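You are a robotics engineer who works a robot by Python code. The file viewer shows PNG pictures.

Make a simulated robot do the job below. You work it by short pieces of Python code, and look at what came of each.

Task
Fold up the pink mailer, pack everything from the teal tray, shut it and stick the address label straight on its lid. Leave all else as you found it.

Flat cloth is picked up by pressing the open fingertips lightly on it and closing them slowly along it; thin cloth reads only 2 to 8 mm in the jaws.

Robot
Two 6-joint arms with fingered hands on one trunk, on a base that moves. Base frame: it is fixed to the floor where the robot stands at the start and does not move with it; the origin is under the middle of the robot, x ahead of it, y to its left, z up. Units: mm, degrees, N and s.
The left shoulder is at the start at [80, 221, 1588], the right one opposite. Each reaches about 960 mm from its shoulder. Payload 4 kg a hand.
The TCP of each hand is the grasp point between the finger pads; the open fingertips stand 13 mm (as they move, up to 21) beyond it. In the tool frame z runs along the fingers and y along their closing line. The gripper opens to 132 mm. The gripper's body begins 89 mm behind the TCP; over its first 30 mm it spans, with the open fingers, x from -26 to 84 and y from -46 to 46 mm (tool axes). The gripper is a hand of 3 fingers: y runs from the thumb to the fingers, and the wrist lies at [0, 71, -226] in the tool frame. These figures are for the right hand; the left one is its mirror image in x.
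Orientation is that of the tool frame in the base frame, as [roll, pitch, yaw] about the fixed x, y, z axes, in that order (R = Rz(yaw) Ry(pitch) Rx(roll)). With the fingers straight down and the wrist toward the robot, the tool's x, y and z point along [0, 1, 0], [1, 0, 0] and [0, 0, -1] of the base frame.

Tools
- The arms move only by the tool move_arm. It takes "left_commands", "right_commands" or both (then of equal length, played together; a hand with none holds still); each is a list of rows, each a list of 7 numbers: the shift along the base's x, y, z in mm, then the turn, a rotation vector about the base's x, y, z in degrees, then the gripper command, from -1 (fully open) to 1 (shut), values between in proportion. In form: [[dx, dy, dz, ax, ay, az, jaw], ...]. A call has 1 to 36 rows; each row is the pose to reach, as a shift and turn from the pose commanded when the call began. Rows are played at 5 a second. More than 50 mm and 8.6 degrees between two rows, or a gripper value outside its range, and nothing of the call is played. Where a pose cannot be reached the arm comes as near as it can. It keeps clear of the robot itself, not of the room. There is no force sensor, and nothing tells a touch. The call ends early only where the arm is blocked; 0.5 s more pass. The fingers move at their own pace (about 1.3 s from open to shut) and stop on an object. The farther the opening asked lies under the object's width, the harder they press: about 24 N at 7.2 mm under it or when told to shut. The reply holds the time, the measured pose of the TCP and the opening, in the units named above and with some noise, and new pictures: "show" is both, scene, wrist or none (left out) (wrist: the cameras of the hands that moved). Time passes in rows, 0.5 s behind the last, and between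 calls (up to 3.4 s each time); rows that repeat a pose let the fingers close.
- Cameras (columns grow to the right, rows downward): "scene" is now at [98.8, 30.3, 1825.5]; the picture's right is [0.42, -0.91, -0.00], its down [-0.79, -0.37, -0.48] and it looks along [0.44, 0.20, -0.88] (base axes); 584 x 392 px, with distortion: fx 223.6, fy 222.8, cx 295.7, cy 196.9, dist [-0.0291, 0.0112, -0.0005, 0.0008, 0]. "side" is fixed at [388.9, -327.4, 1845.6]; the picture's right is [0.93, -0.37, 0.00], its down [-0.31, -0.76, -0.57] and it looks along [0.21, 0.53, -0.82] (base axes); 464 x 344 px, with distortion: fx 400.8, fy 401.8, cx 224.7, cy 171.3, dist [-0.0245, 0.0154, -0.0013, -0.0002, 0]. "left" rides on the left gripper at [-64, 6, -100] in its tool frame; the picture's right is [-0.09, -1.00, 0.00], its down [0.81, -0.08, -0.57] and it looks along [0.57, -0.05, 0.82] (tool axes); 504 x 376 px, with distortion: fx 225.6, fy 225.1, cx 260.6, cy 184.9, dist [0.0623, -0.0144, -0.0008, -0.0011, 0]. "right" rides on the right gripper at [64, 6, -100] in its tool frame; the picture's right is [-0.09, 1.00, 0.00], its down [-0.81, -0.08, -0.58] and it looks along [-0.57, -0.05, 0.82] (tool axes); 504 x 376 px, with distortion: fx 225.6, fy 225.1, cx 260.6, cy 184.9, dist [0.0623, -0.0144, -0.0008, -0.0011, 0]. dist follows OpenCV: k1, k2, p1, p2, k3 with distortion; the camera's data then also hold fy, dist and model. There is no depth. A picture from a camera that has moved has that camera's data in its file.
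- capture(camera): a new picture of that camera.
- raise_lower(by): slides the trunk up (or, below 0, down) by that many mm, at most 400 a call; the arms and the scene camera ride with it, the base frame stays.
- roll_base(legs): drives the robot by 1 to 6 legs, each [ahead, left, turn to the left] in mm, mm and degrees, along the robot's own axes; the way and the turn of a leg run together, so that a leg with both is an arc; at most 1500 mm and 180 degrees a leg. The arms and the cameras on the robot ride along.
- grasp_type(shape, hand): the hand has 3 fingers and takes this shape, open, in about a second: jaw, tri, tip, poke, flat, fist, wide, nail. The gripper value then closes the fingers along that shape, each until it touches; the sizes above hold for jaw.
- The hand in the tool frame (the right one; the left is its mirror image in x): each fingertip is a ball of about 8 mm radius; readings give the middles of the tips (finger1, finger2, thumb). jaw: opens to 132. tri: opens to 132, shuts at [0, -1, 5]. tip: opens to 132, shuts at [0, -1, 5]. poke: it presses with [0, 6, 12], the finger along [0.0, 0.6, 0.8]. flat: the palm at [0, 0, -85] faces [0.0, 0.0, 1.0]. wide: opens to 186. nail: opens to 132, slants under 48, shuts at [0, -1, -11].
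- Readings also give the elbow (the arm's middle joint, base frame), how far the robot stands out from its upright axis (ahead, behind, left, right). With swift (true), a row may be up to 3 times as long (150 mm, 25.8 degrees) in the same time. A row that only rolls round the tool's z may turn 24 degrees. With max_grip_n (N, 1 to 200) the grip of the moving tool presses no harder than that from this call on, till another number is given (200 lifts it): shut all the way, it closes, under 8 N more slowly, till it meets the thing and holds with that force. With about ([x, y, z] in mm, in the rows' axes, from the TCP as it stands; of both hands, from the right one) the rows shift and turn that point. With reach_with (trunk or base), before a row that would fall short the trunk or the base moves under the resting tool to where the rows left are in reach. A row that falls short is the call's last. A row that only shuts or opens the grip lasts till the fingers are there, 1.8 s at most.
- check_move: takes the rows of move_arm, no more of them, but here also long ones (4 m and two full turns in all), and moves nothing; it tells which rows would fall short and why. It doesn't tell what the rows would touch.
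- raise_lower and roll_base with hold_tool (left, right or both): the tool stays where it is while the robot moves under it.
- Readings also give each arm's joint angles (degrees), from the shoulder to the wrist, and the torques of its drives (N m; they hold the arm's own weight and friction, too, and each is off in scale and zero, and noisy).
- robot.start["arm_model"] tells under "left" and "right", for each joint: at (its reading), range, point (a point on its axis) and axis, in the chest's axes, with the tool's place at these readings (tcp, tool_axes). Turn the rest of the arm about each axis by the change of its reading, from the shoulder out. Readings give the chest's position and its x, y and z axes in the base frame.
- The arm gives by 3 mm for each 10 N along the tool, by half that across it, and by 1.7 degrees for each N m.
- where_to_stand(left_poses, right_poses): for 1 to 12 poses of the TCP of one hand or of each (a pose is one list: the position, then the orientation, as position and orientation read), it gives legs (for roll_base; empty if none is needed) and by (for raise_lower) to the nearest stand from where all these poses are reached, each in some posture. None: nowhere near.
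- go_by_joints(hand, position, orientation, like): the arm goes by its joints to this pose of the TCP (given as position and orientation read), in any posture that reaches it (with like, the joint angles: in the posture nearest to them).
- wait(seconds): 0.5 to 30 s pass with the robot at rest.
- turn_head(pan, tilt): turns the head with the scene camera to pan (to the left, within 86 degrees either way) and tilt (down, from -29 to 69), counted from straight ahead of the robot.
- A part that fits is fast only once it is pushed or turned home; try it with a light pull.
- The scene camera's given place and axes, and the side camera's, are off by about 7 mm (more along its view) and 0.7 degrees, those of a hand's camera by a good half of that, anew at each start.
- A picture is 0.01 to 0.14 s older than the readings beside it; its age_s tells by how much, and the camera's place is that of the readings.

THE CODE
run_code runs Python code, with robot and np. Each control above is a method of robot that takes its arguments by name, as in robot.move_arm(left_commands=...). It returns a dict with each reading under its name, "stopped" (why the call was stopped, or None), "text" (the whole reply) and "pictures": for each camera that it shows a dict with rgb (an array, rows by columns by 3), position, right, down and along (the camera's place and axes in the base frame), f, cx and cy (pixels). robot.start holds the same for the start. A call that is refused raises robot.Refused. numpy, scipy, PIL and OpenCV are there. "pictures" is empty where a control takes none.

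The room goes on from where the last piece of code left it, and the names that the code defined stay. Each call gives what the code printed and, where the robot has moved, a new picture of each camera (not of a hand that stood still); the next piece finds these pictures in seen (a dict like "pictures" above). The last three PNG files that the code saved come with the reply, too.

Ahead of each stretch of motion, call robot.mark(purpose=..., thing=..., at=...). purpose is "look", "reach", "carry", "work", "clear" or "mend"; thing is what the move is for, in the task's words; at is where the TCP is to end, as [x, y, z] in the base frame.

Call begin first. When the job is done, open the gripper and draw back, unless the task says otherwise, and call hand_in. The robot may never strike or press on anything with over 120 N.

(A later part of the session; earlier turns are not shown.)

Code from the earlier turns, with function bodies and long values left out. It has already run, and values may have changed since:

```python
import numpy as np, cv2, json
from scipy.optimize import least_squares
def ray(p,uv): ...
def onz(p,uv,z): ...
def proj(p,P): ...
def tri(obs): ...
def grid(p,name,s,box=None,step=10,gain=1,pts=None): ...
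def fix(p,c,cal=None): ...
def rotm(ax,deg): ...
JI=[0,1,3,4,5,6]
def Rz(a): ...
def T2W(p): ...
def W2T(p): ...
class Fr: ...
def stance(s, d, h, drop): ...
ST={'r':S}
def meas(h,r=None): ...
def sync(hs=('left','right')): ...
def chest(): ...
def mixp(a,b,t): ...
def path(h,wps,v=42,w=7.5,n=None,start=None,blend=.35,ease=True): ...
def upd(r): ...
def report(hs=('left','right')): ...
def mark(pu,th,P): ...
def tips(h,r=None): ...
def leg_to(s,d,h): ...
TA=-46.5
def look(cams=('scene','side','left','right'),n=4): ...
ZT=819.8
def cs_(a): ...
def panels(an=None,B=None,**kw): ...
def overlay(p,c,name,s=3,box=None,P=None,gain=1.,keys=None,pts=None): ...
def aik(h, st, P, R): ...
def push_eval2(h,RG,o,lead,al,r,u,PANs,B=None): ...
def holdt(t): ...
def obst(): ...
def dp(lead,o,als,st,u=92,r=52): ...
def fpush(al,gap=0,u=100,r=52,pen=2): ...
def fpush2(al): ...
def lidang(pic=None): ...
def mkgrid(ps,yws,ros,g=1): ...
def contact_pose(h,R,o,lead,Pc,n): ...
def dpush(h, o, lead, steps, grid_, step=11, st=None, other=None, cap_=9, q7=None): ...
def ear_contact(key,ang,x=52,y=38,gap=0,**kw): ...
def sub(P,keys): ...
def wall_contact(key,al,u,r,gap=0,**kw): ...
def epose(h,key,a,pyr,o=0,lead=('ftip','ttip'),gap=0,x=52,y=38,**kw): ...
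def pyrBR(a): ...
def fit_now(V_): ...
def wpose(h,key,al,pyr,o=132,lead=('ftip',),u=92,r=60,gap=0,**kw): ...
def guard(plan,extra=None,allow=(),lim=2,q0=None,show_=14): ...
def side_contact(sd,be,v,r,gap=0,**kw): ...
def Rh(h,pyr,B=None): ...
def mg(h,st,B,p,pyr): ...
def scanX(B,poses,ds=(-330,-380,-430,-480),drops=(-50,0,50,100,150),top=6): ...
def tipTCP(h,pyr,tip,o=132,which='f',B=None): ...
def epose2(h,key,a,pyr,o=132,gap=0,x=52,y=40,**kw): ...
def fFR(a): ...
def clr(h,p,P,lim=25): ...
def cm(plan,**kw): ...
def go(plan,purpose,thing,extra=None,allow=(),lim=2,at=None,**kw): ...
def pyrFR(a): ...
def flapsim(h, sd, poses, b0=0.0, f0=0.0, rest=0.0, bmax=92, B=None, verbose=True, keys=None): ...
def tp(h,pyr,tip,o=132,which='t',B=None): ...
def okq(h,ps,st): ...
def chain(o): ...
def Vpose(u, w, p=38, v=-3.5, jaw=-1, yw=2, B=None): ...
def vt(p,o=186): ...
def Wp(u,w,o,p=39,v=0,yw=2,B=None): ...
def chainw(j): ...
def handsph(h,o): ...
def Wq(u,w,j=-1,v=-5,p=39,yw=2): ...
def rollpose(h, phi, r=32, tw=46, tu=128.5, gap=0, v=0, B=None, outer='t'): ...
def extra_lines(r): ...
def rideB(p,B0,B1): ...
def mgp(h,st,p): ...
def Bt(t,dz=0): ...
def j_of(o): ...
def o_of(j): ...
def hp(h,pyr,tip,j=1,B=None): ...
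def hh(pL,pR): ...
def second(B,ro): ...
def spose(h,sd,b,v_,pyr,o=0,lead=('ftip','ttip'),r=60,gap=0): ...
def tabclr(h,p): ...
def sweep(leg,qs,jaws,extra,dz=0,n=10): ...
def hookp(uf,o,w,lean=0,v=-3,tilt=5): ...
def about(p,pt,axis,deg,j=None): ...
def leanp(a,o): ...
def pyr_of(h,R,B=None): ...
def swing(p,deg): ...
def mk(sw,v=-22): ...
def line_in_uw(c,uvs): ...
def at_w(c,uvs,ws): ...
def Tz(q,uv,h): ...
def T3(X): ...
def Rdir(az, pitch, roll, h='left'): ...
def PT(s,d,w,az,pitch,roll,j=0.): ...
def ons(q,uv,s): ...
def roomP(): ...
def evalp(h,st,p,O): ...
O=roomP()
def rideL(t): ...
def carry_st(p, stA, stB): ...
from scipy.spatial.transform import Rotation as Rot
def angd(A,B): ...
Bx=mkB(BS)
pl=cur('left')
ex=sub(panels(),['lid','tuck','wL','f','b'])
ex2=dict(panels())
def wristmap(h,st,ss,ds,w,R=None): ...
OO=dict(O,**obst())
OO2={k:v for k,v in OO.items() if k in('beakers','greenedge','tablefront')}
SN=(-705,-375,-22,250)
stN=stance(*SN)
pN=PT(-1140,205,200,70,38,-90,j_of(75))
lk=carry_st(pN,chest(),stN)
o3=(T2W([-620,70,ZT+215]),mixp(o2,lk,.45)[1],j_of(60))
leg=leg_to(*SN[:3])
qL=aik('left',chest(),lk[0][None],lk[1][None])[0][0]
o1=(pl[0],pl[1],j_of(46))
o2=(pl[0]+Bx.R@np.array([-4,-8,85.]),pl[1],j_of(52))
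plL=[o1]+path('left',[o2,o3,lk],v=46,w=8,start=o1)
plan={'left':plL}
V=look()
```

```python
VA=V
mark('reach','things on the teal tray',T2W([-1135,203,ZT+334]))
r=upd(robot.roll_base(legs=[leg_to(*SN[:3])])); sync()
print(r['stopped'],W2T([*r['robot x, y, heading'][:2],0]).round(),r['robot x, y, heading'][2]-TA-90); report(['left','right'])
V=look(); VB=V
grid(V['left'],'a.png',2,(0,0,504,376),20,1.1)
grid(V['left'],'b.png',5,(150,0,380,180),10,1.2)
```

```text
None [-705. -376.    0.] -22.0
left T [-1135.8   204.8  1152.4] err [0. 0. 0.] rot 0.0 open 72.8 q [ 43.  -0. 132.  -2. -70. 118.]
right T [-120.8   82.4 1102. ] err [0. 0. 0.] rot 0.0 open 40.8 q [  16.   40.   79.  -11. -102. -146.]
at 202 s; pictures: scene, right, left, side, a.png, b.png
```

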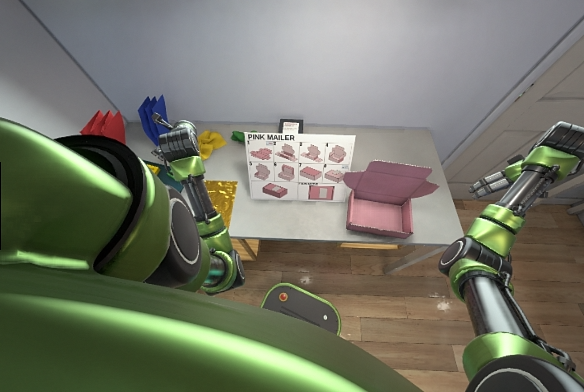

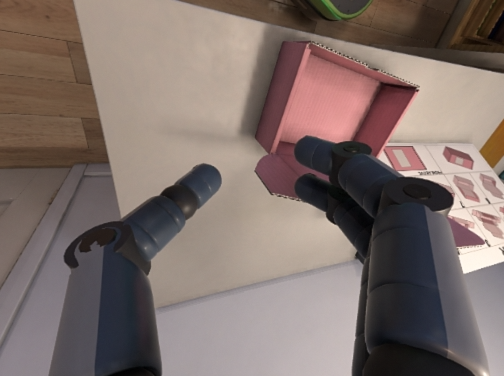

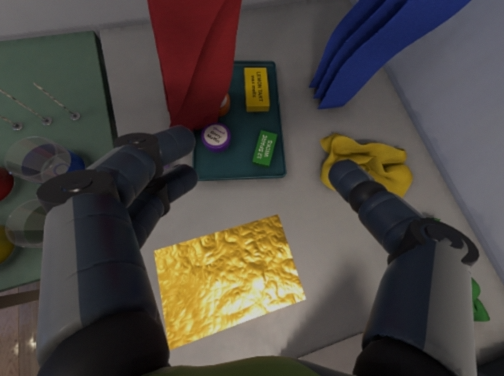

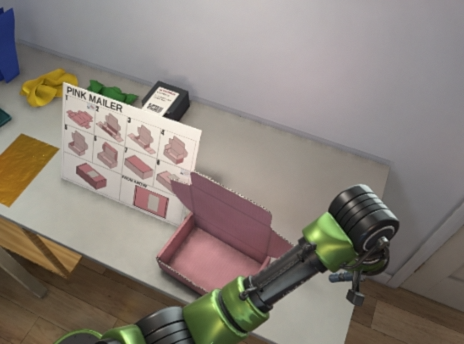

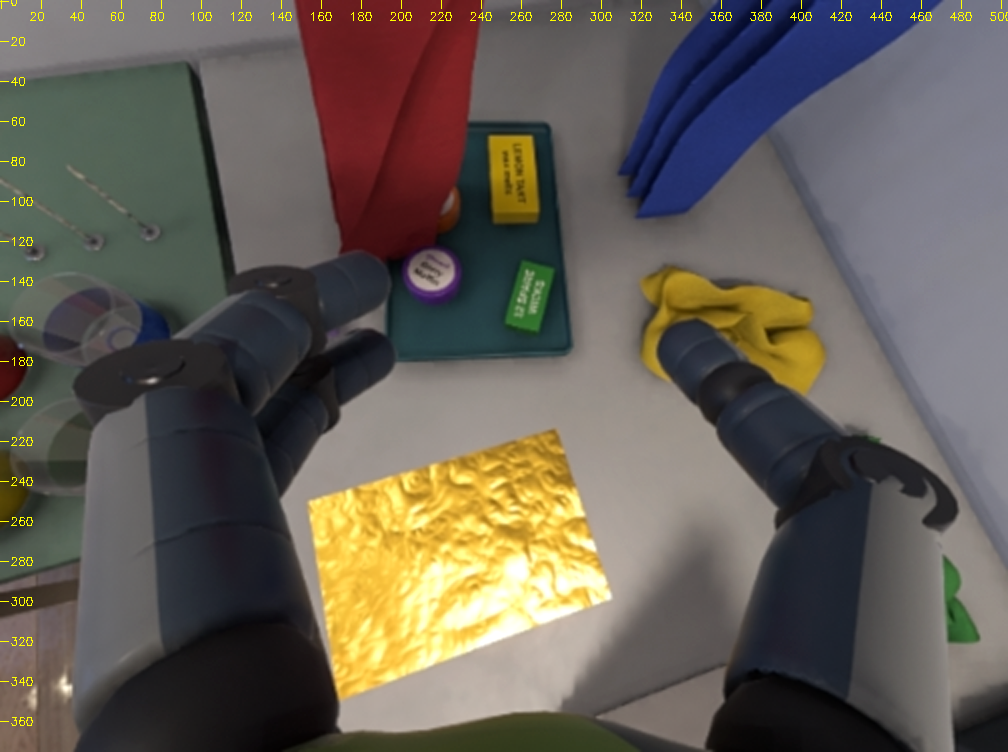

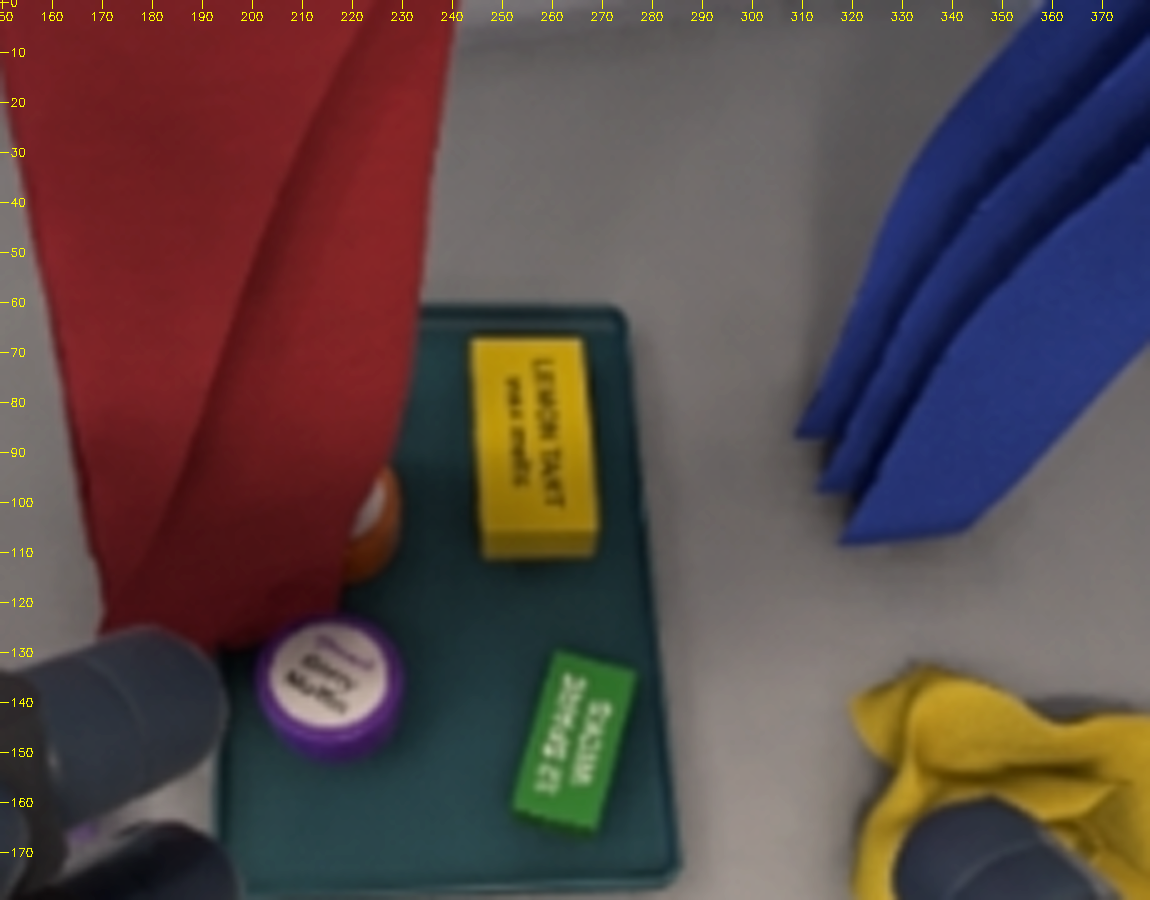

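```python
r=upd(robot.raise_lower(by=-130)); sync(); report(['left','right']); print(r['stopped'],chest()[0][2])
V=look(n=6); VC=V
grid(V['left'],'a.png',2,(0,0,504,376),20,1.2)
grid(V['left'],'b.png',6,(170,0,330,150),10,1.3)
grid(VB['left'],'c.png',8,(185,55,300,185),5,1.3)
```

```text
left T [-1133.5   205.4  1023. ] err [0. 0. 0.] rot 0.0 open 72.8 q [ 43.  -0. 132.  -2. -70. 118.]
right T [-118.9   82.5  972.4] err [0. 0. 0.] rot 0.0 open 40.8 q [  16.   40.   79.  -11. -102. -146.]
None 1336.4
at 204 s; pictures: scene, right, left, side, a.png, b.png, c.png
```

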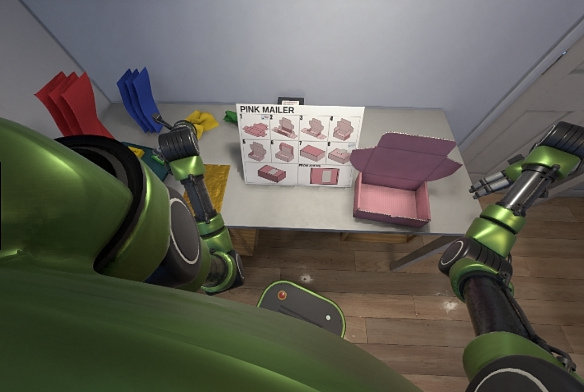

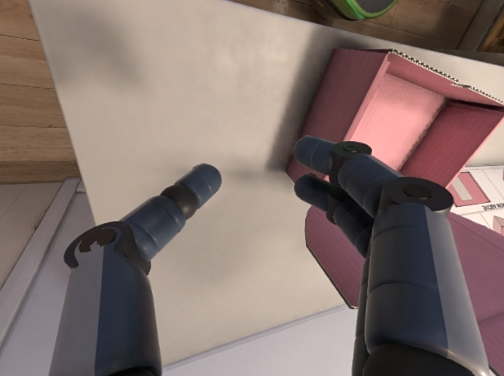

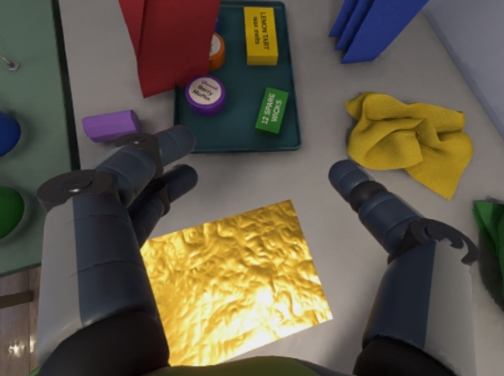

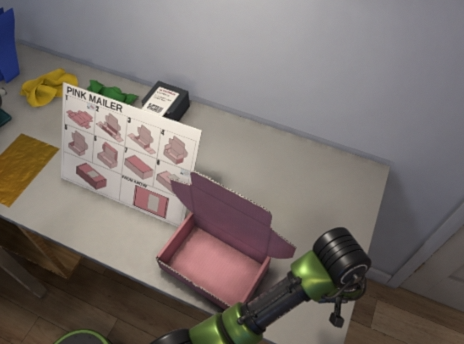

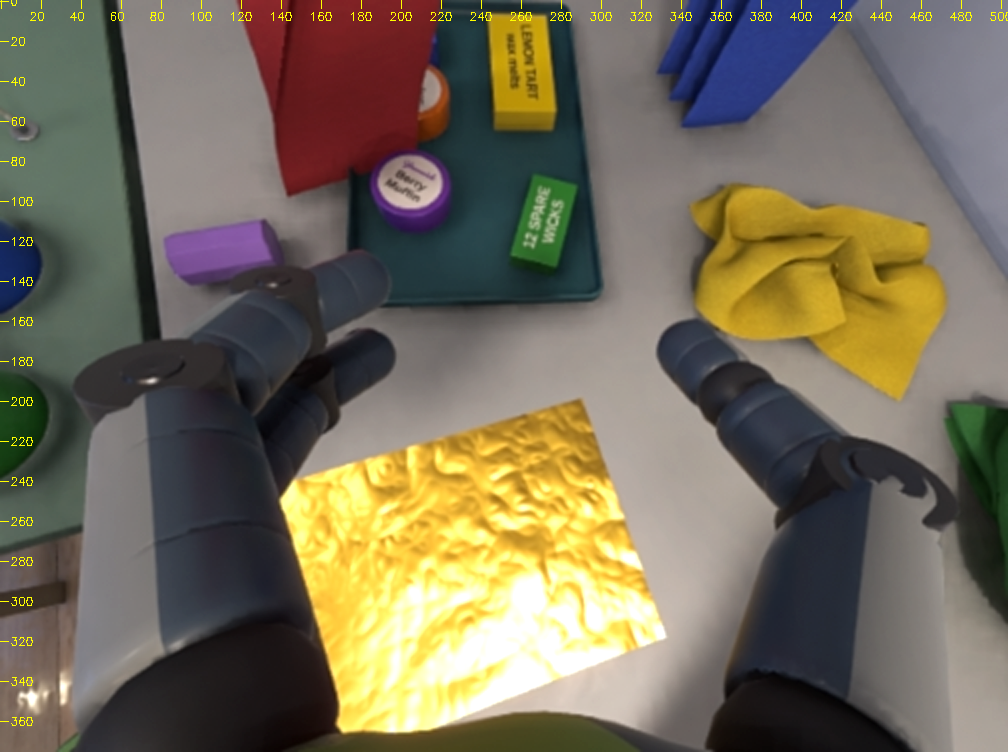

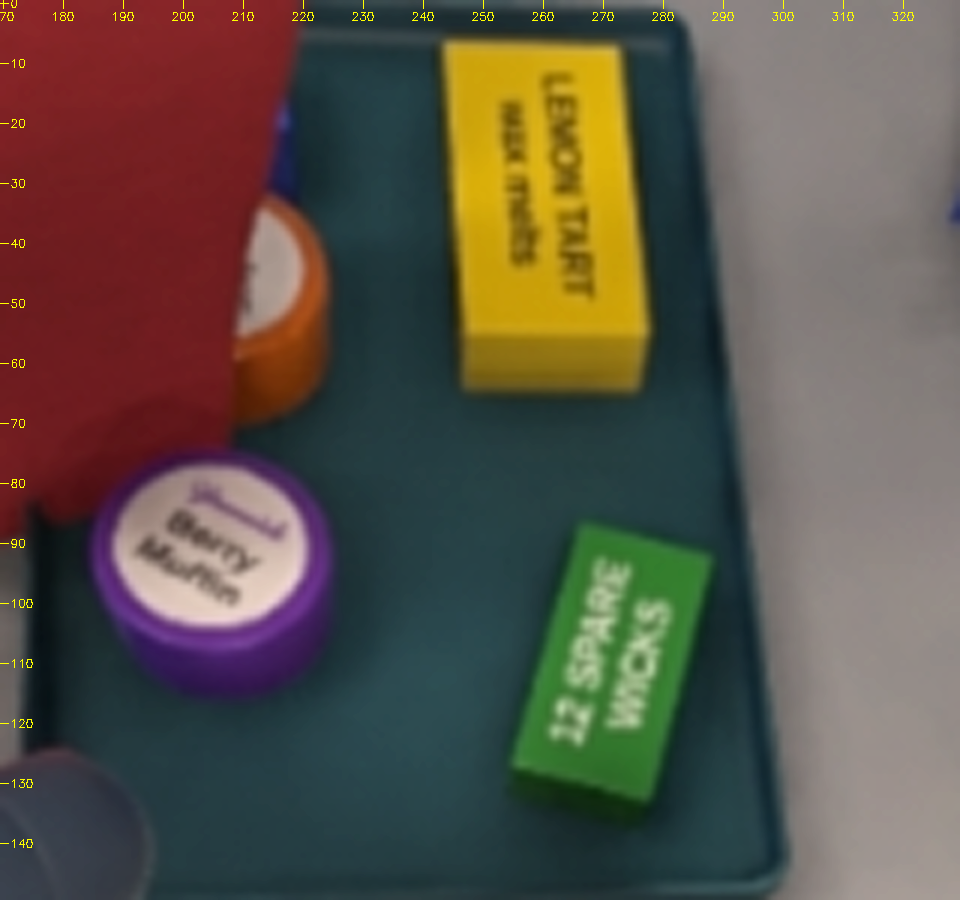

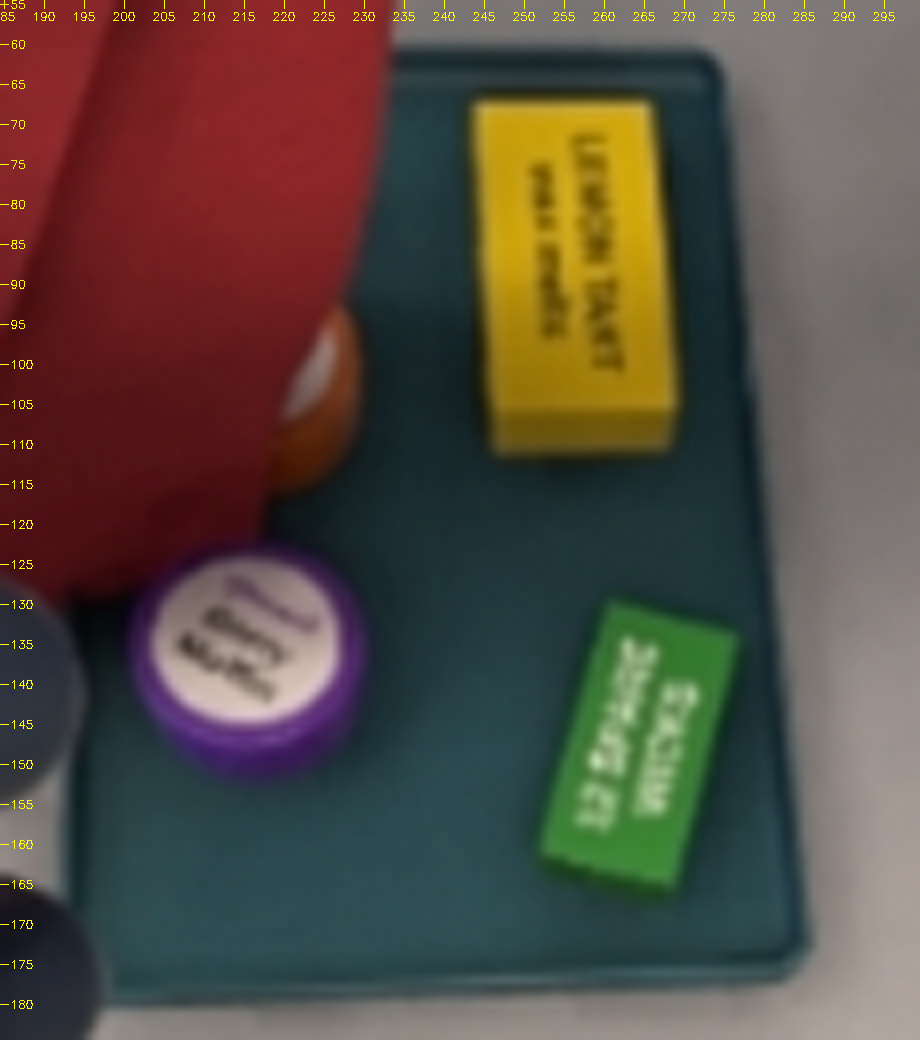

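```python
qb=fix(VB['left'],'left'); qc=fix(VC['left'],'left'); qa=fix(VA['left'],'left')
def T3f(X): x=W2T(X); return np.round([x[0],x[1],x[2]-ZT],1)
res={}
for n,b,c in [('y1',(243.7,67.2),(243.3,6.3)),('y2',(265.8,67.2),(272.8,7.2)),('y3',(269,105.3),(277.8,55)),('y4',(245.5,105.7),(246.8,55)),('y4b',(246,111.3),(246.7,64.3)),
  ('g1',(260.5,129.6),(266.3,86.7)),('g2',(276.7,133.8),(288.3,92)),('g3',(268.7,165.7),(277.8,133)),('g4',(251.8,161.3),(254.8,127)),('tin',(215.2,134.4),(204.3,90.3)),('foil',(277.5,214.3),(290.5,199.3)),('foil2',(305,299),(332,318.5)),('bluefoot',(317.5,108.5),(340.5,63))]:
    X,e=tri([(qb,b),(qc,c)]); res[n]=T3f(X); print(n,res[n],np.round(e,1))
print(T3f(qb['position']),T3f(qc['position']))
grid(VA['left'],'a.png',8,(180,0,300,60),5,1.3)
```

```text
y1 [-1493.2   296.     20.5] [0.2 0.2]
y2 [-1482.9   346.5    19.2] [0.1 0.1]
y3 [-1385.5   323.7    17.4] [0.3 0.3]
y4 [-1397.3   273.3    17.2] [0.6 0.6]
y4b [-1393.7   272.8     1.9] [0. 0.]
g1 [-1337.1   289.3     9.4] [0.1 0.1]
g2 [-1316.7   320.     12.3] [0.3 0.3]
g3 [-1250.9   280.5    11.8] [0. 0.]
g4 [-1269.6   249.3    12.1] [0. 0.]
tin [-1343.5   191.4    21.3] [0.5 0.5]
foil [-1151.3   271.3   -13.3] [0.7 0.7]
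foil2 [-992.7  265.5    8.7] [0.8 0.8]
bluefoot [-1363.6   440.1    -5.5] [0.2 0.2]
[-1099.6   183.7   447.7] [-1096.2   182.8   318.7]
at 204 s; pictures: a.png
```

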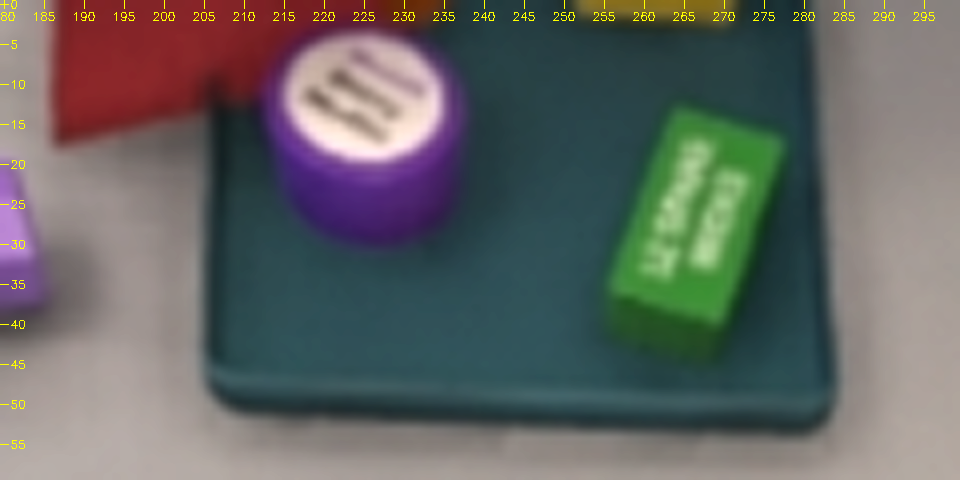

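```python
for n,a,b,c in [('g1',(263.7,12.8),(260.5,129.6),(266.3,86.7)),('g2',(277.5,16.7),(276.7,133.8),(288.3,92)),('g3',(269.8,39.8),(268.7,165.7),(277.8,133)),('g4',(255.3,35.7),(251.8,161.3),(254.8,127)),('tin',(225,11.3),(215.2,134.4),(204.3,90.3)),('foil',(276,80.5),(277.5,214.3),(290.5,199.3)),('foil2',(295,139.5),(305,299),(332,318.5))]:
    X,e=tri([(qa,a),(qb,b),(qc,c)]); print(n,T3f(X),np.round(e,1))
def vh(q,top,bot,w0=3):
    B=onz(q,[bot],ZT+w0)[0]; o=q['position']; v=ray(q,top)[0]; t=((B-o)[:2]@v[:2])/(v[:2]@v[:2]); return T3f(B),round((o+v*t)[2]-ZT,1)
print('yellow',vh(qc,(246.8,55),(246.7,64.5)),vh(qc,(277.8,55),(276,64.8)),vh(qb,(245.5,105.7),(246,111.3)))
print('green',vh(qa,(269.8,39.8),(268.5,44.8)),vh(qc,(277.8,133),(275.5,137.5)))
print('tin',vh(qc,(205.5,107.3),(207.5,116)),vh(qa,(225.3,21),(226,30)))
for h in (26,30,34): print(h,[T3f(onz(qc,[uv],ZT+h)[0])[:2] for uv in [(184.5,91),(224.5,92),(205,74),(205.5,107.3),(224.3,46),(211,57.5),(213,31.5),(217,18)]])
for h in (18,22): print(h,[T3f(onz(qc,[uv],ZT+h)[0])[:2] for uv in [(243.3,6.3),(272.8,7.2),(277.8,55),(246.8,55),(266.3,86.7),(288.3,92),(277.8,133),(254.8,127)]])
print('tray',[T3f(onz(qc,[uv],ZT+10)[0])[:2] for uv in [(300.5,144),(297,149),(284,3),(175,90),(174,125),(200,150)]])
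print('red foot',[T3f(onz(qc,[uv],ZT+w)[0]) for uv,w in [((143.5,97),0),((176,85),3),((208,72),3)]])
```

```text
g1 [-1330.    287.     20.6] [1.6 1.  1.7]
g2 [-1311.5   317.4    21.2] [1.5 0.9 1.4]
g3 [-1246.5   278.6    22.3] [1.7 0.9 1.5]
g4 [-1264.9   248.1    22.1] [1.3 0.8 1.2]
tin [-1336.5   192.     31.5] [1.6 1.1 1.7]
foil [-1148.9   268.3     3.6] [1.8 1.3 1.4]
foil2 [-991.   267.2    3.5] [1.  0.9 1.1]
yellow (array([-1392.3,   272.4,     3. ]), np.float64(21.9)) (array([-1380.3,   321.3,     3. ]), np.float64(22.8)) (array([-1393. ,   272.7,     3. ]), np.float64(23.1))
green (array([-1253.5,   281.2,     3. ]), np.float64(16.7)) (array([-1248.7,   277.3,     3. ]), np.float64(17.7))
tin (array([-1311.8,   185. ,     3. ]), np.float64(24.8)) (array([-1316. ,   188.8,     3. ]), np.float64(25.2))
26 [array([-1344.9,   162.6]), array([-1330. ,   219.1]), array([-1367.8,   198.7]), array([-1310.9,   185.5]), array([-1412.8,   241. ]), array([-1395.6,   215. ]), array([-1444.5,   230.7]), array([-1470.2,   244.1])]
30 [array([-1341.5,   162.8]), array([-1326.8,   218.6]), array([-1364.1,   198.5]), array([-1307.9,   185.5]), array([-1408.5,   240.2]), array([-1391.5,   214.6]), array([-1439.7,   230.1]), array([-1465.1,   243.2])]
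34 [array([-1338.1,   163.1]), array([-1323.6,   218.1]), array([-1360.3,   198.3]), array([-1305. ,   185.4]), array([-1404.2,   239.4]), array([-1387.5,   214.2]), array([-1434.9,   229.4]), array([-1460. ,   242.4])]
18 [array([-1496.7,   296.7]), array([-1484.4,   347.2]), array([-1384.7,   323.8]), array([-1396.3,   273.6]), array([-1330.4,   286.5]), array([-1312.4,   317.6]), array([-1247.7,   278.6]), array([-1266.2,   248. ])]
22 [array([-1491.3,   295.2]), array([-1479.2,   345. ]), array([-1380.9,   321.9]), array([-1392.3,   272.4]), array([-1327.2,   285.1]), array([-1309.5,   315.8]), array([-1245.7,   277.3]), array([-1264. ,   247.1])]
tray [array([-1224.8,   309. ]), array([-1218.3,   301. ]), array([-1499.9,   374.9]), array([-1363.4,   147.9]), array([-1303.7,   134. ]), array([-1254.4,   161.1])]
red foot [array([-1369.7,    98.1,     0. ]), array([-1378.3,   150.6,     3. ]), array([-1391.9,   205.6,     3. ])]
at 204 s; pictures: none, as the robot has not moved
```

```python
def on_edge(q,uv,dw):
    o=W2T(q['position']); o=np.array([o[0],o[1],o[2]-ZT]); v=Rz(TA).T@ray(q,uv)[0]; ts=np.linspace(50,900,3000); P=o+ts[:,None]*v
    e=P[:,1]-np.interp(P[:,2],*dw); m=(P[:,2]>-5)&(P[:,2]<420); i=np.argmin(np.where(m,abs(e),1e9)); return P[i].round(),round(e[i],1)
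far=([0,20,146,255,400],[207,210,234,252,281]); near=([0,93,233,400],[101,127,152,187])
for uv in [(217,122),(222,100),(230,75),(235,40),(241,0)]: print('VB far',on_edge(qb,uv,far))
for uv in [(208,72),(210,40),(219,0)]: print('VC far',on_edge(qc,uv,far))
for uv in [(170,122),(163,70),(157,35),(149,0)]: print('VB near',on_edge(qb,uv,near))
for uv in [(143.5,97),(137,50),(142,0)]: print('VC near',on_edge(qc,uv,near))
grid(VC['scene'],'a.png',6,(20,50,220,200),10,1.2)
for o in (35,51,58,66,80): print(o,np.round(chain(o)).tolist())
c,r_,nm=handsph('left',58); print([(n,np.round(x).tolist(),round(float(rr))) for n,x,rr in zip(nm,c,r_) if n in('cam','wrist','body','palm')])
```

```text
VB far (array([-1387.,   204.,    -5.]), np.float64(-3.2))
VB far (array([-1379.,   221.,    77.]), np.float64(0.0))
VB far (array([-1358.,   236.,   157.]), np.float64(-0.0))
VB far (array([-1356.,   246.,   216.]), np.float64(0.0))
VB far (array([-1353.,   254.,   263.]), np.float64(-0.0))
VC far (array([-1399.,   206.,    -5.]), np.float64(-0.8))
VC far (array([-1391.,   217.,    59.]), np.float64(0.0))
VC far (array([-1362.,   231.,   129.]), np.float64(0.0))
VB near (array([-1371.,   116.,    54.]), np.float64(-0.0))
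VB near (array([-1302.,   154.,   243.]), np.float64(0.0))
VB near (array([-1303.,   162.,   280.]), np.float64(0.0))
VB near (array([-1328.,   164.,   291.]), np.float64(-0.0))
VC near (array([-1249.,   136.,   141.]), np.float64(-0.0))
VC near (array([-1355.,   127.,    93.]), np.float64(0.2))
VC near (array([-1137.,   178.,   291.]), np.float64(14.2))
35 [[32.0, -90.0], [48.0, -47.0], [40.0, -16.0], [26.0, 5.0]]
51 [[32.0, -90.0], [49.0, -48.0], [45.0, -16.0], [34.0, 5.0]]
58 [[32.0, -90.0], [50.0, -48.0], [46.0, -17.0], [37.0, 5.0]]
66 [[32.0, -90.0], [50.0, -48.0], [48.0, -17.0], [41.0, 5.0]]
80 [[32.0, -90.0], [52.0, -48.0], [52.0, -18.0], [48.0, 5.0]]
[('palm', [0.0, -20.0, -112.0], 28), ('palm', [0.0, 0.0, -112.0], 28), ('palm', [0.0, 20.0, -112.0], 28), ('body', [0.0, 12.0, -150.0], 45), ('body', [0.0, 35.0, -180.0], 40), ('cam', [-70.0, 6.0, -106.0], 17), ('cam', [-42.0, 6.0, -118.0], 10), ('wrist', [0.0, 71.0, -226.0], 62)]
at 204 s; pictures: a.png
```

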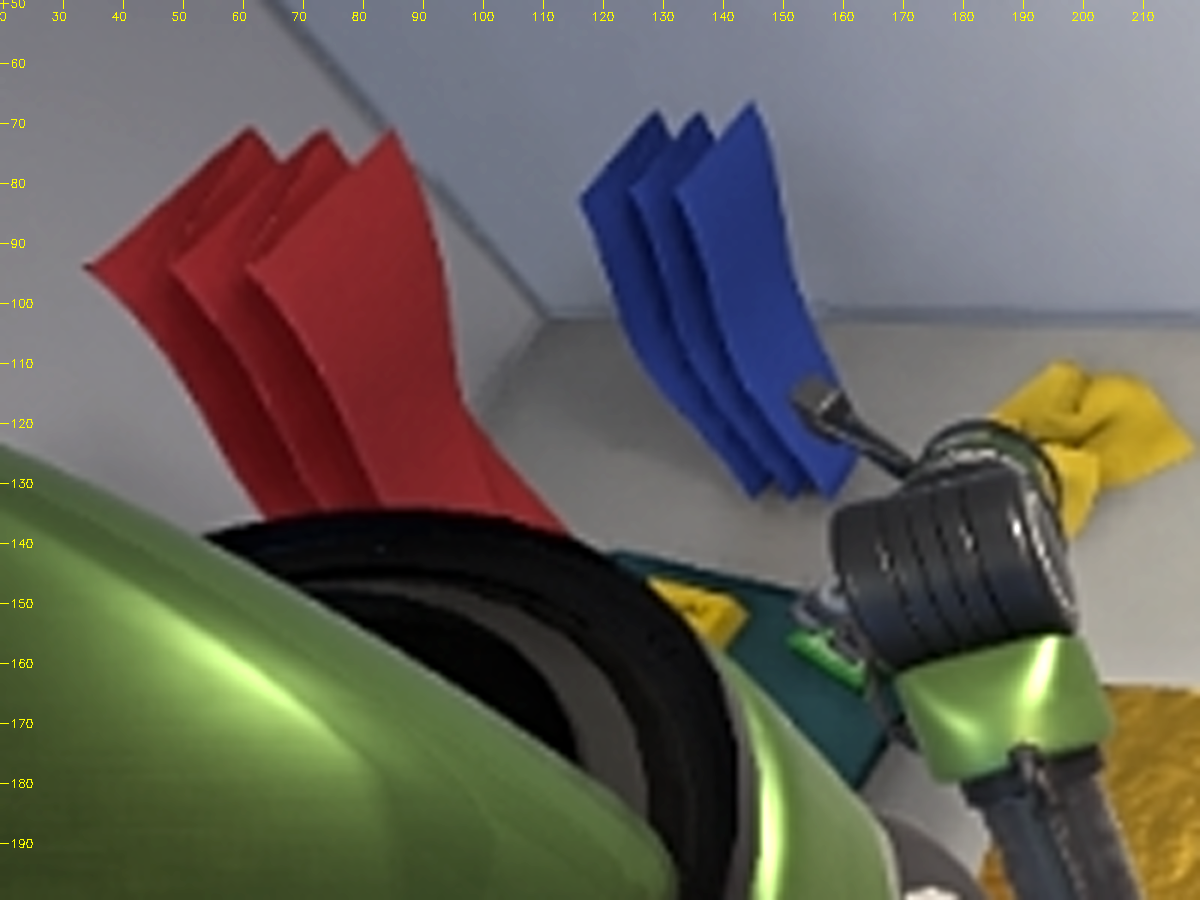

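```python
FARE=np.array([(-1390,207,0),(-1383,218,60),(-1360,233,140),(-1345,252,245),(-1290,283,400)]); NEARE=np.array([(-1369,98,0),(-1364,116,60),(-1348,135,140),(-1318,155,245),(-1303,183,400)])
def Zp(L): return np.array([T2W([s,d,ZT+w]) for s,d,w in L])
def roomP():
    O={}; sh=np.array([-72,0,0])
    for i in range(4):
        O['red%da'%i]=Zp([NEARE[i],FARE[i],FARE[i+1]]); O['red%db'%i]=Zp([NEARE[i],FARE[i+1],NEARE[i+1]])
        O['redback%d'%i]=Zp([FARE[i],FARE[i]+sh,FARE[i+1]+sh,FARE[i+1]]); O['redfront%d'%i]=Zp([NEARE[i],NEARE[i]+sh,NEARE[i+1]+sh,NEARE[i+1]])
    O.update({'blue':Zp([(-1355,432,0),(-1350,500,0),(-1328,580,235),(-1338,480,235)]),'bluefront':Zp([(-1355,432,0),(-1430,435,0),(-1420,480,235),(-1338,480,235)]),
     'beakers':Zp([(-1180,-60,130),(-1180,-330,130),(-1480,-330,130),(-1480,-60,130)]),'greenedge':Zp([(-1145,-10,0),(-1145,-1200,0),(-1145,-1200,-120),(-1145,-10,-120)]),
     'greentop':Zp([(-1145,-10,0),(-1145,-1200,0),(-1700,-1200,0),(-1700,-10,0)]),'cloth':Zp([(-1290,390,45),(-1290,540,45),(-1100,540,45),(-1100,390,45)])})
    return O
O=roomP(); O['card']=obst()['card']
def PT2(s,d,w,az,pitch,roll,o=66,lean=0):
    R=Rdir(az,pitch,roll); ax=Rz(TA)@np.array([-cs_(az)[1],cs_(az)[0],0]); R=rotm(ax,lean)@R   # lean>0: the wrist goes to the hand's right
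    return (T2W([s,d,ZT+w])-R@np.array([0,0,5.]),R,j_of(o))
t=PT2(0,0,0,90,90,-90,lean=10); print(np.round(Rz(TA).T@t[1][:,2],2))
st=chest(); yc=np.array([-1436,308.5]); ya=np.array([-cs_(77)[1],cs_(77)[0]])
for off in (0,20):
  for ro in (-90,90):
    for pi in (50,60,68):
        c=yc-ya*off; print(off,ro,pi,[evalp('left',st,PT2(c[0],c[1],18,az,pi,ro,72,le),O) for az,le in [(77,0),(77,8),(85,8),(90,5)]])
```

```text
[-0.  -0.2 -1. ]
0 -90 50 [(40, -23, 'red2b/wrist'), (41, -15, 'red2a/wrist'), (36, -3, 'redback2/wrist'), (36, 1, 'red2a/wrist')]
0 -90 60 [(37, -58, 'red2b/wrist'), (29, -48, 'red2a/wrist'), (24, -38, 'redback2/wrist'), (26, -33, 'redback2/wrist')]
0 -90 68 [(21, -45, 'red2b/arm'), (-99, 0, ''), (-99, 0, ''), (-99, 0, '')]
0 90 50 [(-99, 0, ''), (-99, 0, ''), (-99, 0, ''), (-99, 0, '')]
0 90 60 [(-99, 0, ''), (-99, 0, ''), (-99, 0, ''), (-99, 0, '')]
0 90 68 [(-99, 0, ''), (-99, 0, ''), (-99, 0, ''), (-99, 0, '')]
20 -90 50 [(41, -6, 'red2b/wrist'), (43, 1, 'red2b/wrist'), (45, 14, 'red2a/wrist'), (44, 20, 'red2a/wrist')]
20 -90 60 [(39, -41, 'red2b/wrist'), (40, -31, 'red2b/wrist'), (37, -19, 'red3a/wrist'), (38, -15, 'redback2/wrist')]
20 -90 68 [(36, -53, 'red2b/wrist'), (27, -58, 'red2b/wrist'), (24, -49, 'redback3/wrist'), (28, -46, 'redback2/wrist')]
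20 90 50 [(-99, 0, ''), (-99, 0, ''), (-99, 0, ''), (-99, 0, '')]
20 90 60 [(-99, 0, ''), (-99, 0, ''), (-99, 0, ''), (-99, 0, '')]
20 90 68 [(-99, 0, ''), (-99, 0, ''), (-99, 0, ''), (-99, 0, '')]
at 204 s; pictures: none, as the robot has not moved
```

```python
for pi in (68,72,76,80): print(pi,[evalp('left',st,PT2(-1287,281.5,15.5,az,pi,-90,45,le),O) for az,le in [(59,0),(59,5),(64,0)]])
w1=PT2(-1232,298,112,76,42,-90,55)
plan={'left':path('left',[w1],v=42)}
print(len(plan['left']),guard(plan,O))
```

```text
68 [(42, 10, 'red3a/wrist'), (42, 21, 'red3a/wrist'), (43, 19, 'red3a/wrist')]
72 [(40, -1, 'red3b/wrist'), (39, 9, 'red3a/wrist'), (42, 6, 'red3a/wrist')]
76 [(37, -12, 'red3a/wrist'), (37, -1, 'red3a/wrist'), (40, -5, 'red3a/wrist')]
80 [(35, -24, 'red3a/wrist'), (35, -12, 'red3a/wrist'), (38, -17, 'red3a/wrist')]
left 6 rows, margin [ 59.  68.  19. 161.  46.  50.] end [ 48.  14.  99.  -1. -55. 122.] | 
   hand-hand 360@0
6 True
at 204 s; pictures: none, as the robot has not moved
```

```python
r=go(plan,'reach','green box on the teal tray',O,show='none',at=T2W([-1283,279,ZT+20]))
V=look(('left','scene'),6); VD=V
grid(V['left'],'a.png',2,(0,0,504,376),20,1.4)
grid(V['left'],'b.png',5,(80,0,300,170),10,1.6)
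```

```text
left 6 rows, margin [ 59.  68.  19. 161.  46.  50.] end [ 48.  14.  99.  -1. -55. 122.] | 
   hand-hand 360@0
left T [-1228.9   296.3   933. ] err [-0.9 -0.2 -2.1] rot 0.2 open 55.3 q [ 49.  14. 100.  -1. -55. 121.]
at 206 s; pictures: scene, left, side, a.png, b.png
```

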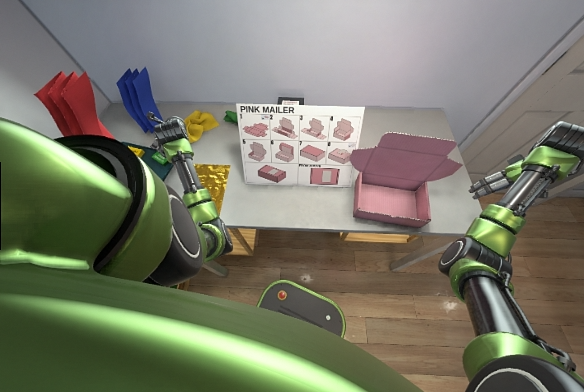

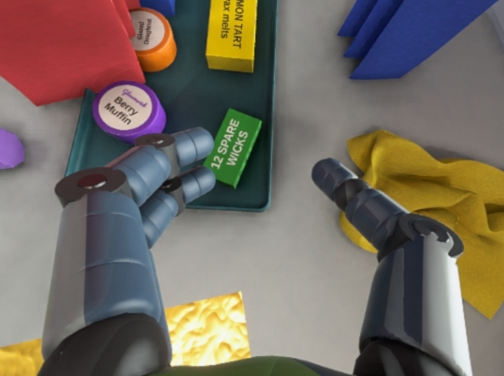

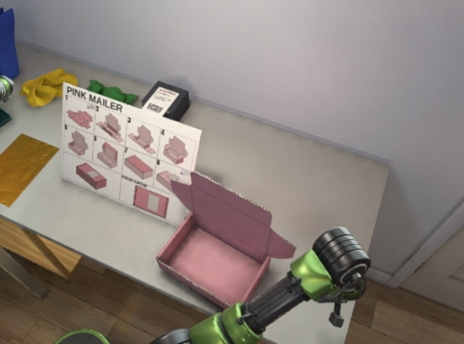

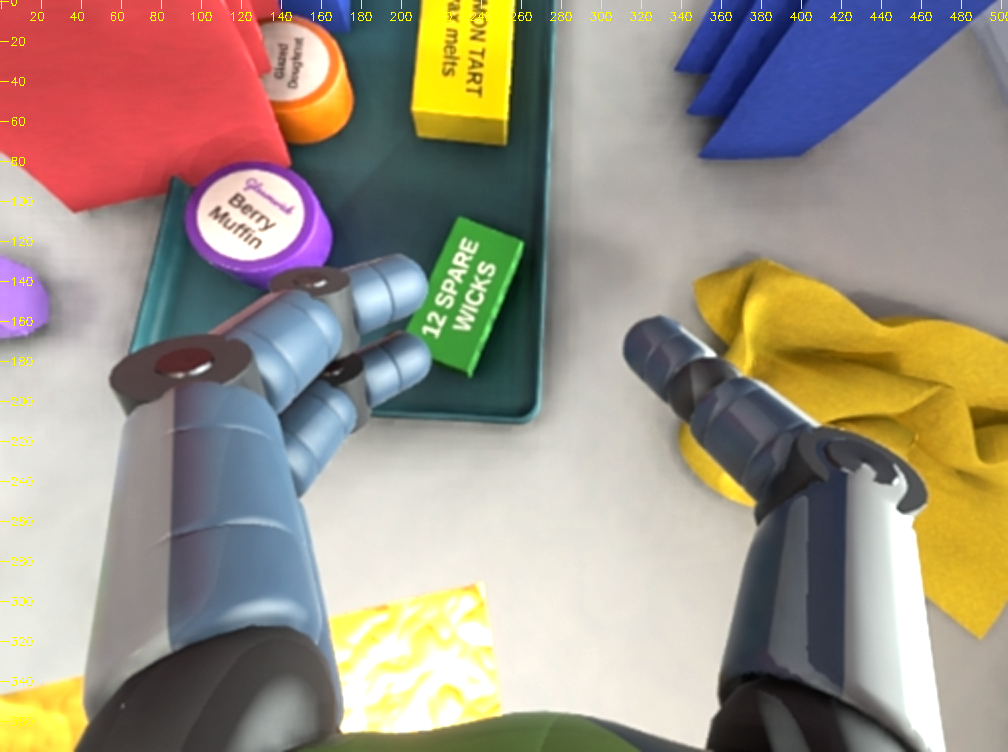

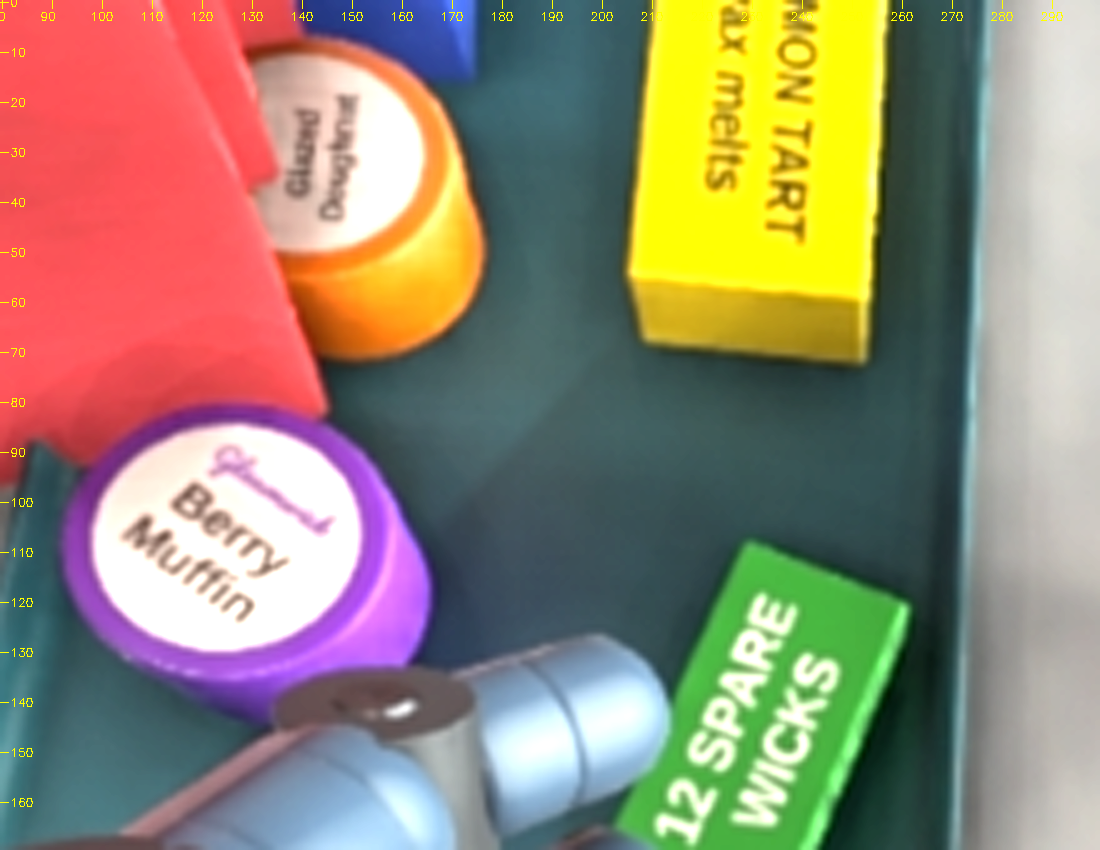

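```python
qd=fix(VD['left'],'left'); print(T3f(qd['position']))
for n,obs_ in [('g1',[(qa,(263.7,12.8)),(qc,(266.3,86.7)),(qd,(229.5,107.7))]),('g2',[(qa,(277.5,16.7)),(qc,(288.3,92)),(qd,(261.5,120.5))]),('g3',[(qa,(269.8,39.8)),(qc,(277.8,133)),(qd,(235,187))]),
 ('g1',[(qb,(260.5,129.6)),(qc,(266.3,86.7)),(qd,(229.5,107.7))]),('g2',[(qb,(276.7,133.8)),(qc,(288.3,92)),(qd,(261.5,120.5))]),('g3',[(qb,(268.7,165.7)),(qc,(277.8,133)),(qd,(235,187))]),
 ('tin',[(qb,(215.2,134.4)),(qc,(204.3,90.3)),(qd,(125,107))]),('y3',[(qb,(269,105.3)),(qc,(277.8,55)),(qd,(253.3,59.5))]),('y4',[(qb,(245.5,105.7)),(qc,(246.8,55)),(qd,(205.3,54.5))]),('y4b',[(qb,(246,111.3)),(qc,(246.7,64.3)),(qd,(208.5,67.7))]),('foil',[(qb,(277.5,214.3)),(qc,(290.5,199.3)),(qd,(241,291))])]:
    X,e=tri(obs_); print(n,T3f(X),np.round(e,1))
print('rim',[T3f(onz(qd,[uv],ZT+11)[0])[:2] for uv in [(271,170),(274,80),(276,10),(267,207),(200,209)]])
print('orange',[T3f(onz(qd,[uv],ZT+29)[0])[:2] for uv in [(143,30),(170,33),(140,54),(145,6.5)]],'blue',[T3f(onz(qd,[uv],ZT+3)[0])[:2] for uv in [(174,16),(165,15),(174,0)]],[T3f(onz(qd,[uv],ZT+w)[0]) for uv,w in [((170,0),25),((170,0),35)]])
print('red corners',T3f(onz(qd,[(145,82.5)],ZT+3)[0]),T3f(onz(qd,[(135,35)],ZT+29)[0]),T3f(onz(qd,[(37,106)],ZT)[0]))
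```

```text
[-1199.4   280.3   232.9]
g1 [-1329.5   287.3    20.8] [1.3 1.9 0.6]
g2 [-1310.    317.2    22.4] [1.1 1.5 0.4]
g3 [-1246.1   279.1    22.2] [1.3 1.8 0.6]
g1 [-1335.2   288.4    12.2] [0.4 0.3 0.2]
g2 [-1315.2   319.1    14.2] [0.6 0.2 0.6]
g3 [-1248.3   279.3    16.8] [0.8 0.4 1. ]
tin [-1339.6   191.1    26.7] [1.  0.6 0.4]
y3 [-1384.3   323.1    18.9] [0.3 0.5 0.2]
y4 [-1396.    272.8    18.9] [0.5 0.7 0.2]
y4b [-1394.2   273.      1.5] [0.2 0.1 0.3]
foil [-1150.    269.2    -4.3] [0.9 0.8 0.1]
rim [array([-1260.1,   318.9]), array([-1362.6,   342.7]), array([-1453.6,   363.4]), array([-1223.2,   307.5]), array([-1232.8,   243.3])]
orange [array([-1420.8,   215.9]), array([-1415.2,   241.6]), array([-1393.4,   210.4]), array([-1448.7,   220.8])] blue [array([-1465.2,   243.9]), array([-1467.3,   234. ]), array([-1487.4,   246.7])] [array([-1460.1,   245.8,    25. ]), array([-1447.6,   247.5,    35. ])]
red corners [-1382.2   203.1     3. ] [-1415.5   207.8    29. ] [-1368.2    97.4     0. ]
at 206 s; pictures: none, as the robot has not moved
```

```python
def setj(p,o): return (p[0],p[1],j_of(o))
def up(p,dz,ds=0,dd=0): return (p[0]+Rz(TA)@np.array([ds,dd,dz]),p[1],p[2])
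G=PT2(-1283.5,279.3,17.5,59,68,-90,46,3)
pre=up(G,42,8,-2)
plL=path('left',[pre,G],v=30,w=7)+[setj(G,0),up(setj(G,0),10,2,0),up(setj(G,0),32,10,-3)]
plan={'left':plL}
for p in plL: print(T3(p[0]),round(o_of(p[2])),end=' ')
r=go(plan,'reach','green box on the teal tray',O,allow=[('left','table','ftip'),('left','table','ttip')],show='none',max_grip_n=20,at=G[0])
print(ST['r']['left_fingertips'])
V=look(('left','scene'),4)
grid(V['left'],'a.png',2,(0,0,504,376),20,1.4)
```

```text
[-1233.   295.   110.] 54 [-1242.   291.   100.] 52 [-1250.   287.    91.] 51 [-1259.   283.    81.] 49 [-1268.   280.    69.] 47 [-1277.   277.    49.] 46 [-1280.   278.    31.] 46 [-1282.   279.    22.] 46 [-1282.   279.    22.] 0 [-1280.   279.    32.] 0 [-1272.   276.    54.] 0 left 11 rows, margin [ 44.  81.  48. 133.  37.  53.] end [ 63.  26.  83.  30. -78. 101.] | table/flink 10@8, table/tlink 12@7
   hand-hand 378@0
left T [-1272.1   275.    871.8] err [-0.6 -0.2 -2.1] rot 0.2 open 31.4 q [ 63.  25.  83.  30. -78. 101.]
[[-12.1, 20.8, 4.3], [11.7, 25.5, 4.4], [-0.6, -20.6, 3.1]]
at 209 s; pictures: scene, left, side, a.png
```

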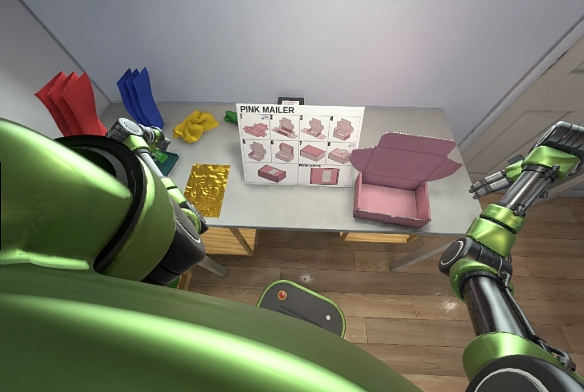

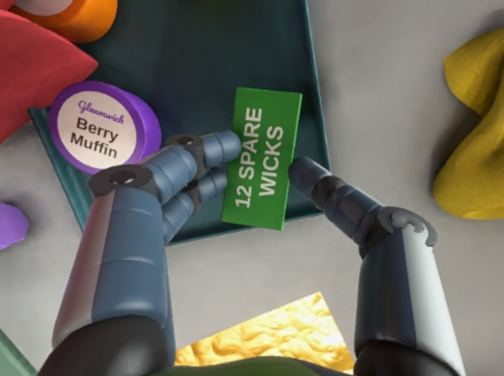

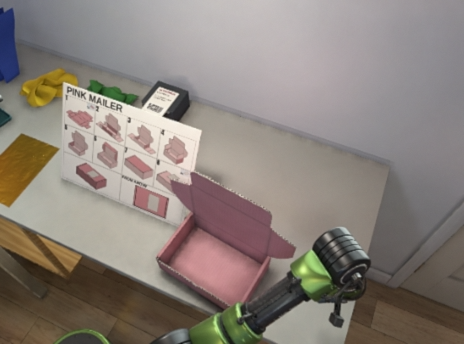

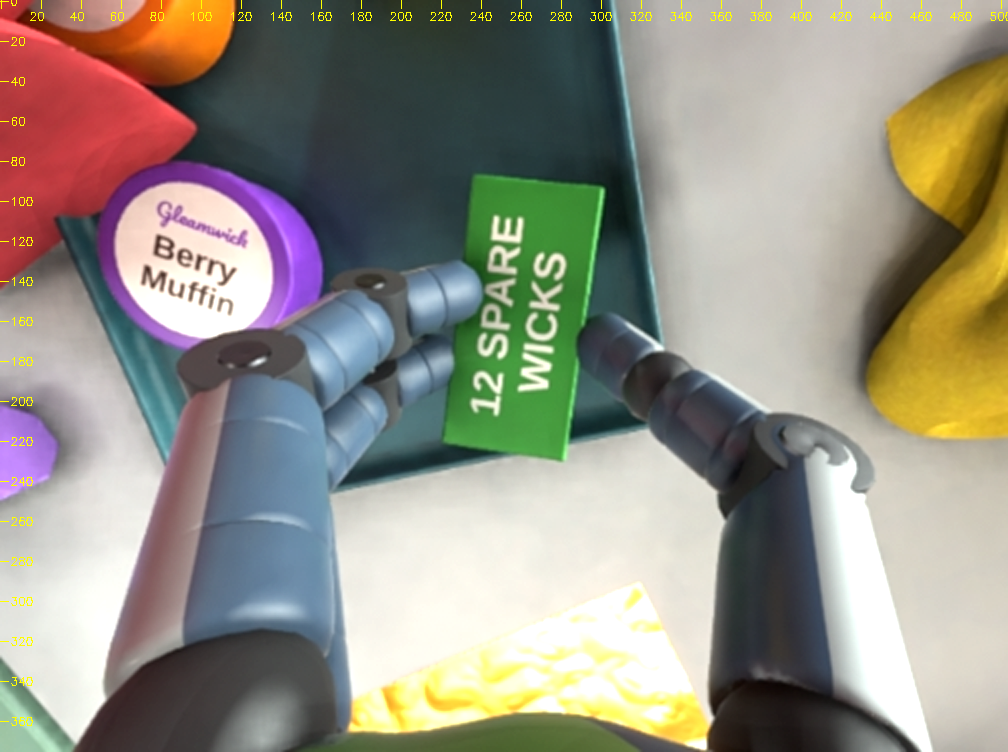

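```python
def pnp_rect(q,uvs,L,Wd,X0,R0):
    # corners in order: far-left, far-right, near-right, near-left; object axes: x across (right), y along (far), z up
    M=np.array([[-Wd/2,L/2,0],[Wd/2,L/2,0],[Wd/2,-L/2,0],[-Wd/2,-L/2,0]])
    def res(x): R=Rot.from_rotvec(x[3:]).as_matrix()@R0; return (proj(q,M@R.T+X0+x[:3])-np.array(uvs)).ravel()
    o=least_squares(res,np.zeros(6)); return X0+o.x[:3],Rot.from_rotvec(o.x[3:]).as_matrix()@R0,np.abs(o.fun).max()
q=fix(V['left'],'left'); Pm,Rm=meas('left')
X,Ro,e=pnp_rect(q,[(236.5,86.7),(302,92.5),(282.5,229.5),(221,220.5)],74,35.5,Pm,Rz(TA+59))
print(T3f(X),e,np.round(Rot.from_matrix(Rz(TA).T@Ro).as_euler('ZXY',degrees=True),1),'tips',[T3f(t) for t in tips('left')])
overlay(VC['side'],'side','a.png',4,(140,150,320,330),panels(),1.2)
overlay(VC['scene'],'scene','b.png',7,(340,120,470,240),panels(),1.2)
overlay(VC['right'],'right','c.png',2,None,panels(),1.2)
```

```text
[-1279.7   276.2    49.7] 0.5189128625253545 [56.8 -8.9 -7.3] tips [array([-1293.7,   263.7,    53.6]), array([-1277.5,   248. ,    44.9]), array([-1263.1,   293.4,    48.3])]
at 209 s; pictures: a.png, b.png, c.png
```

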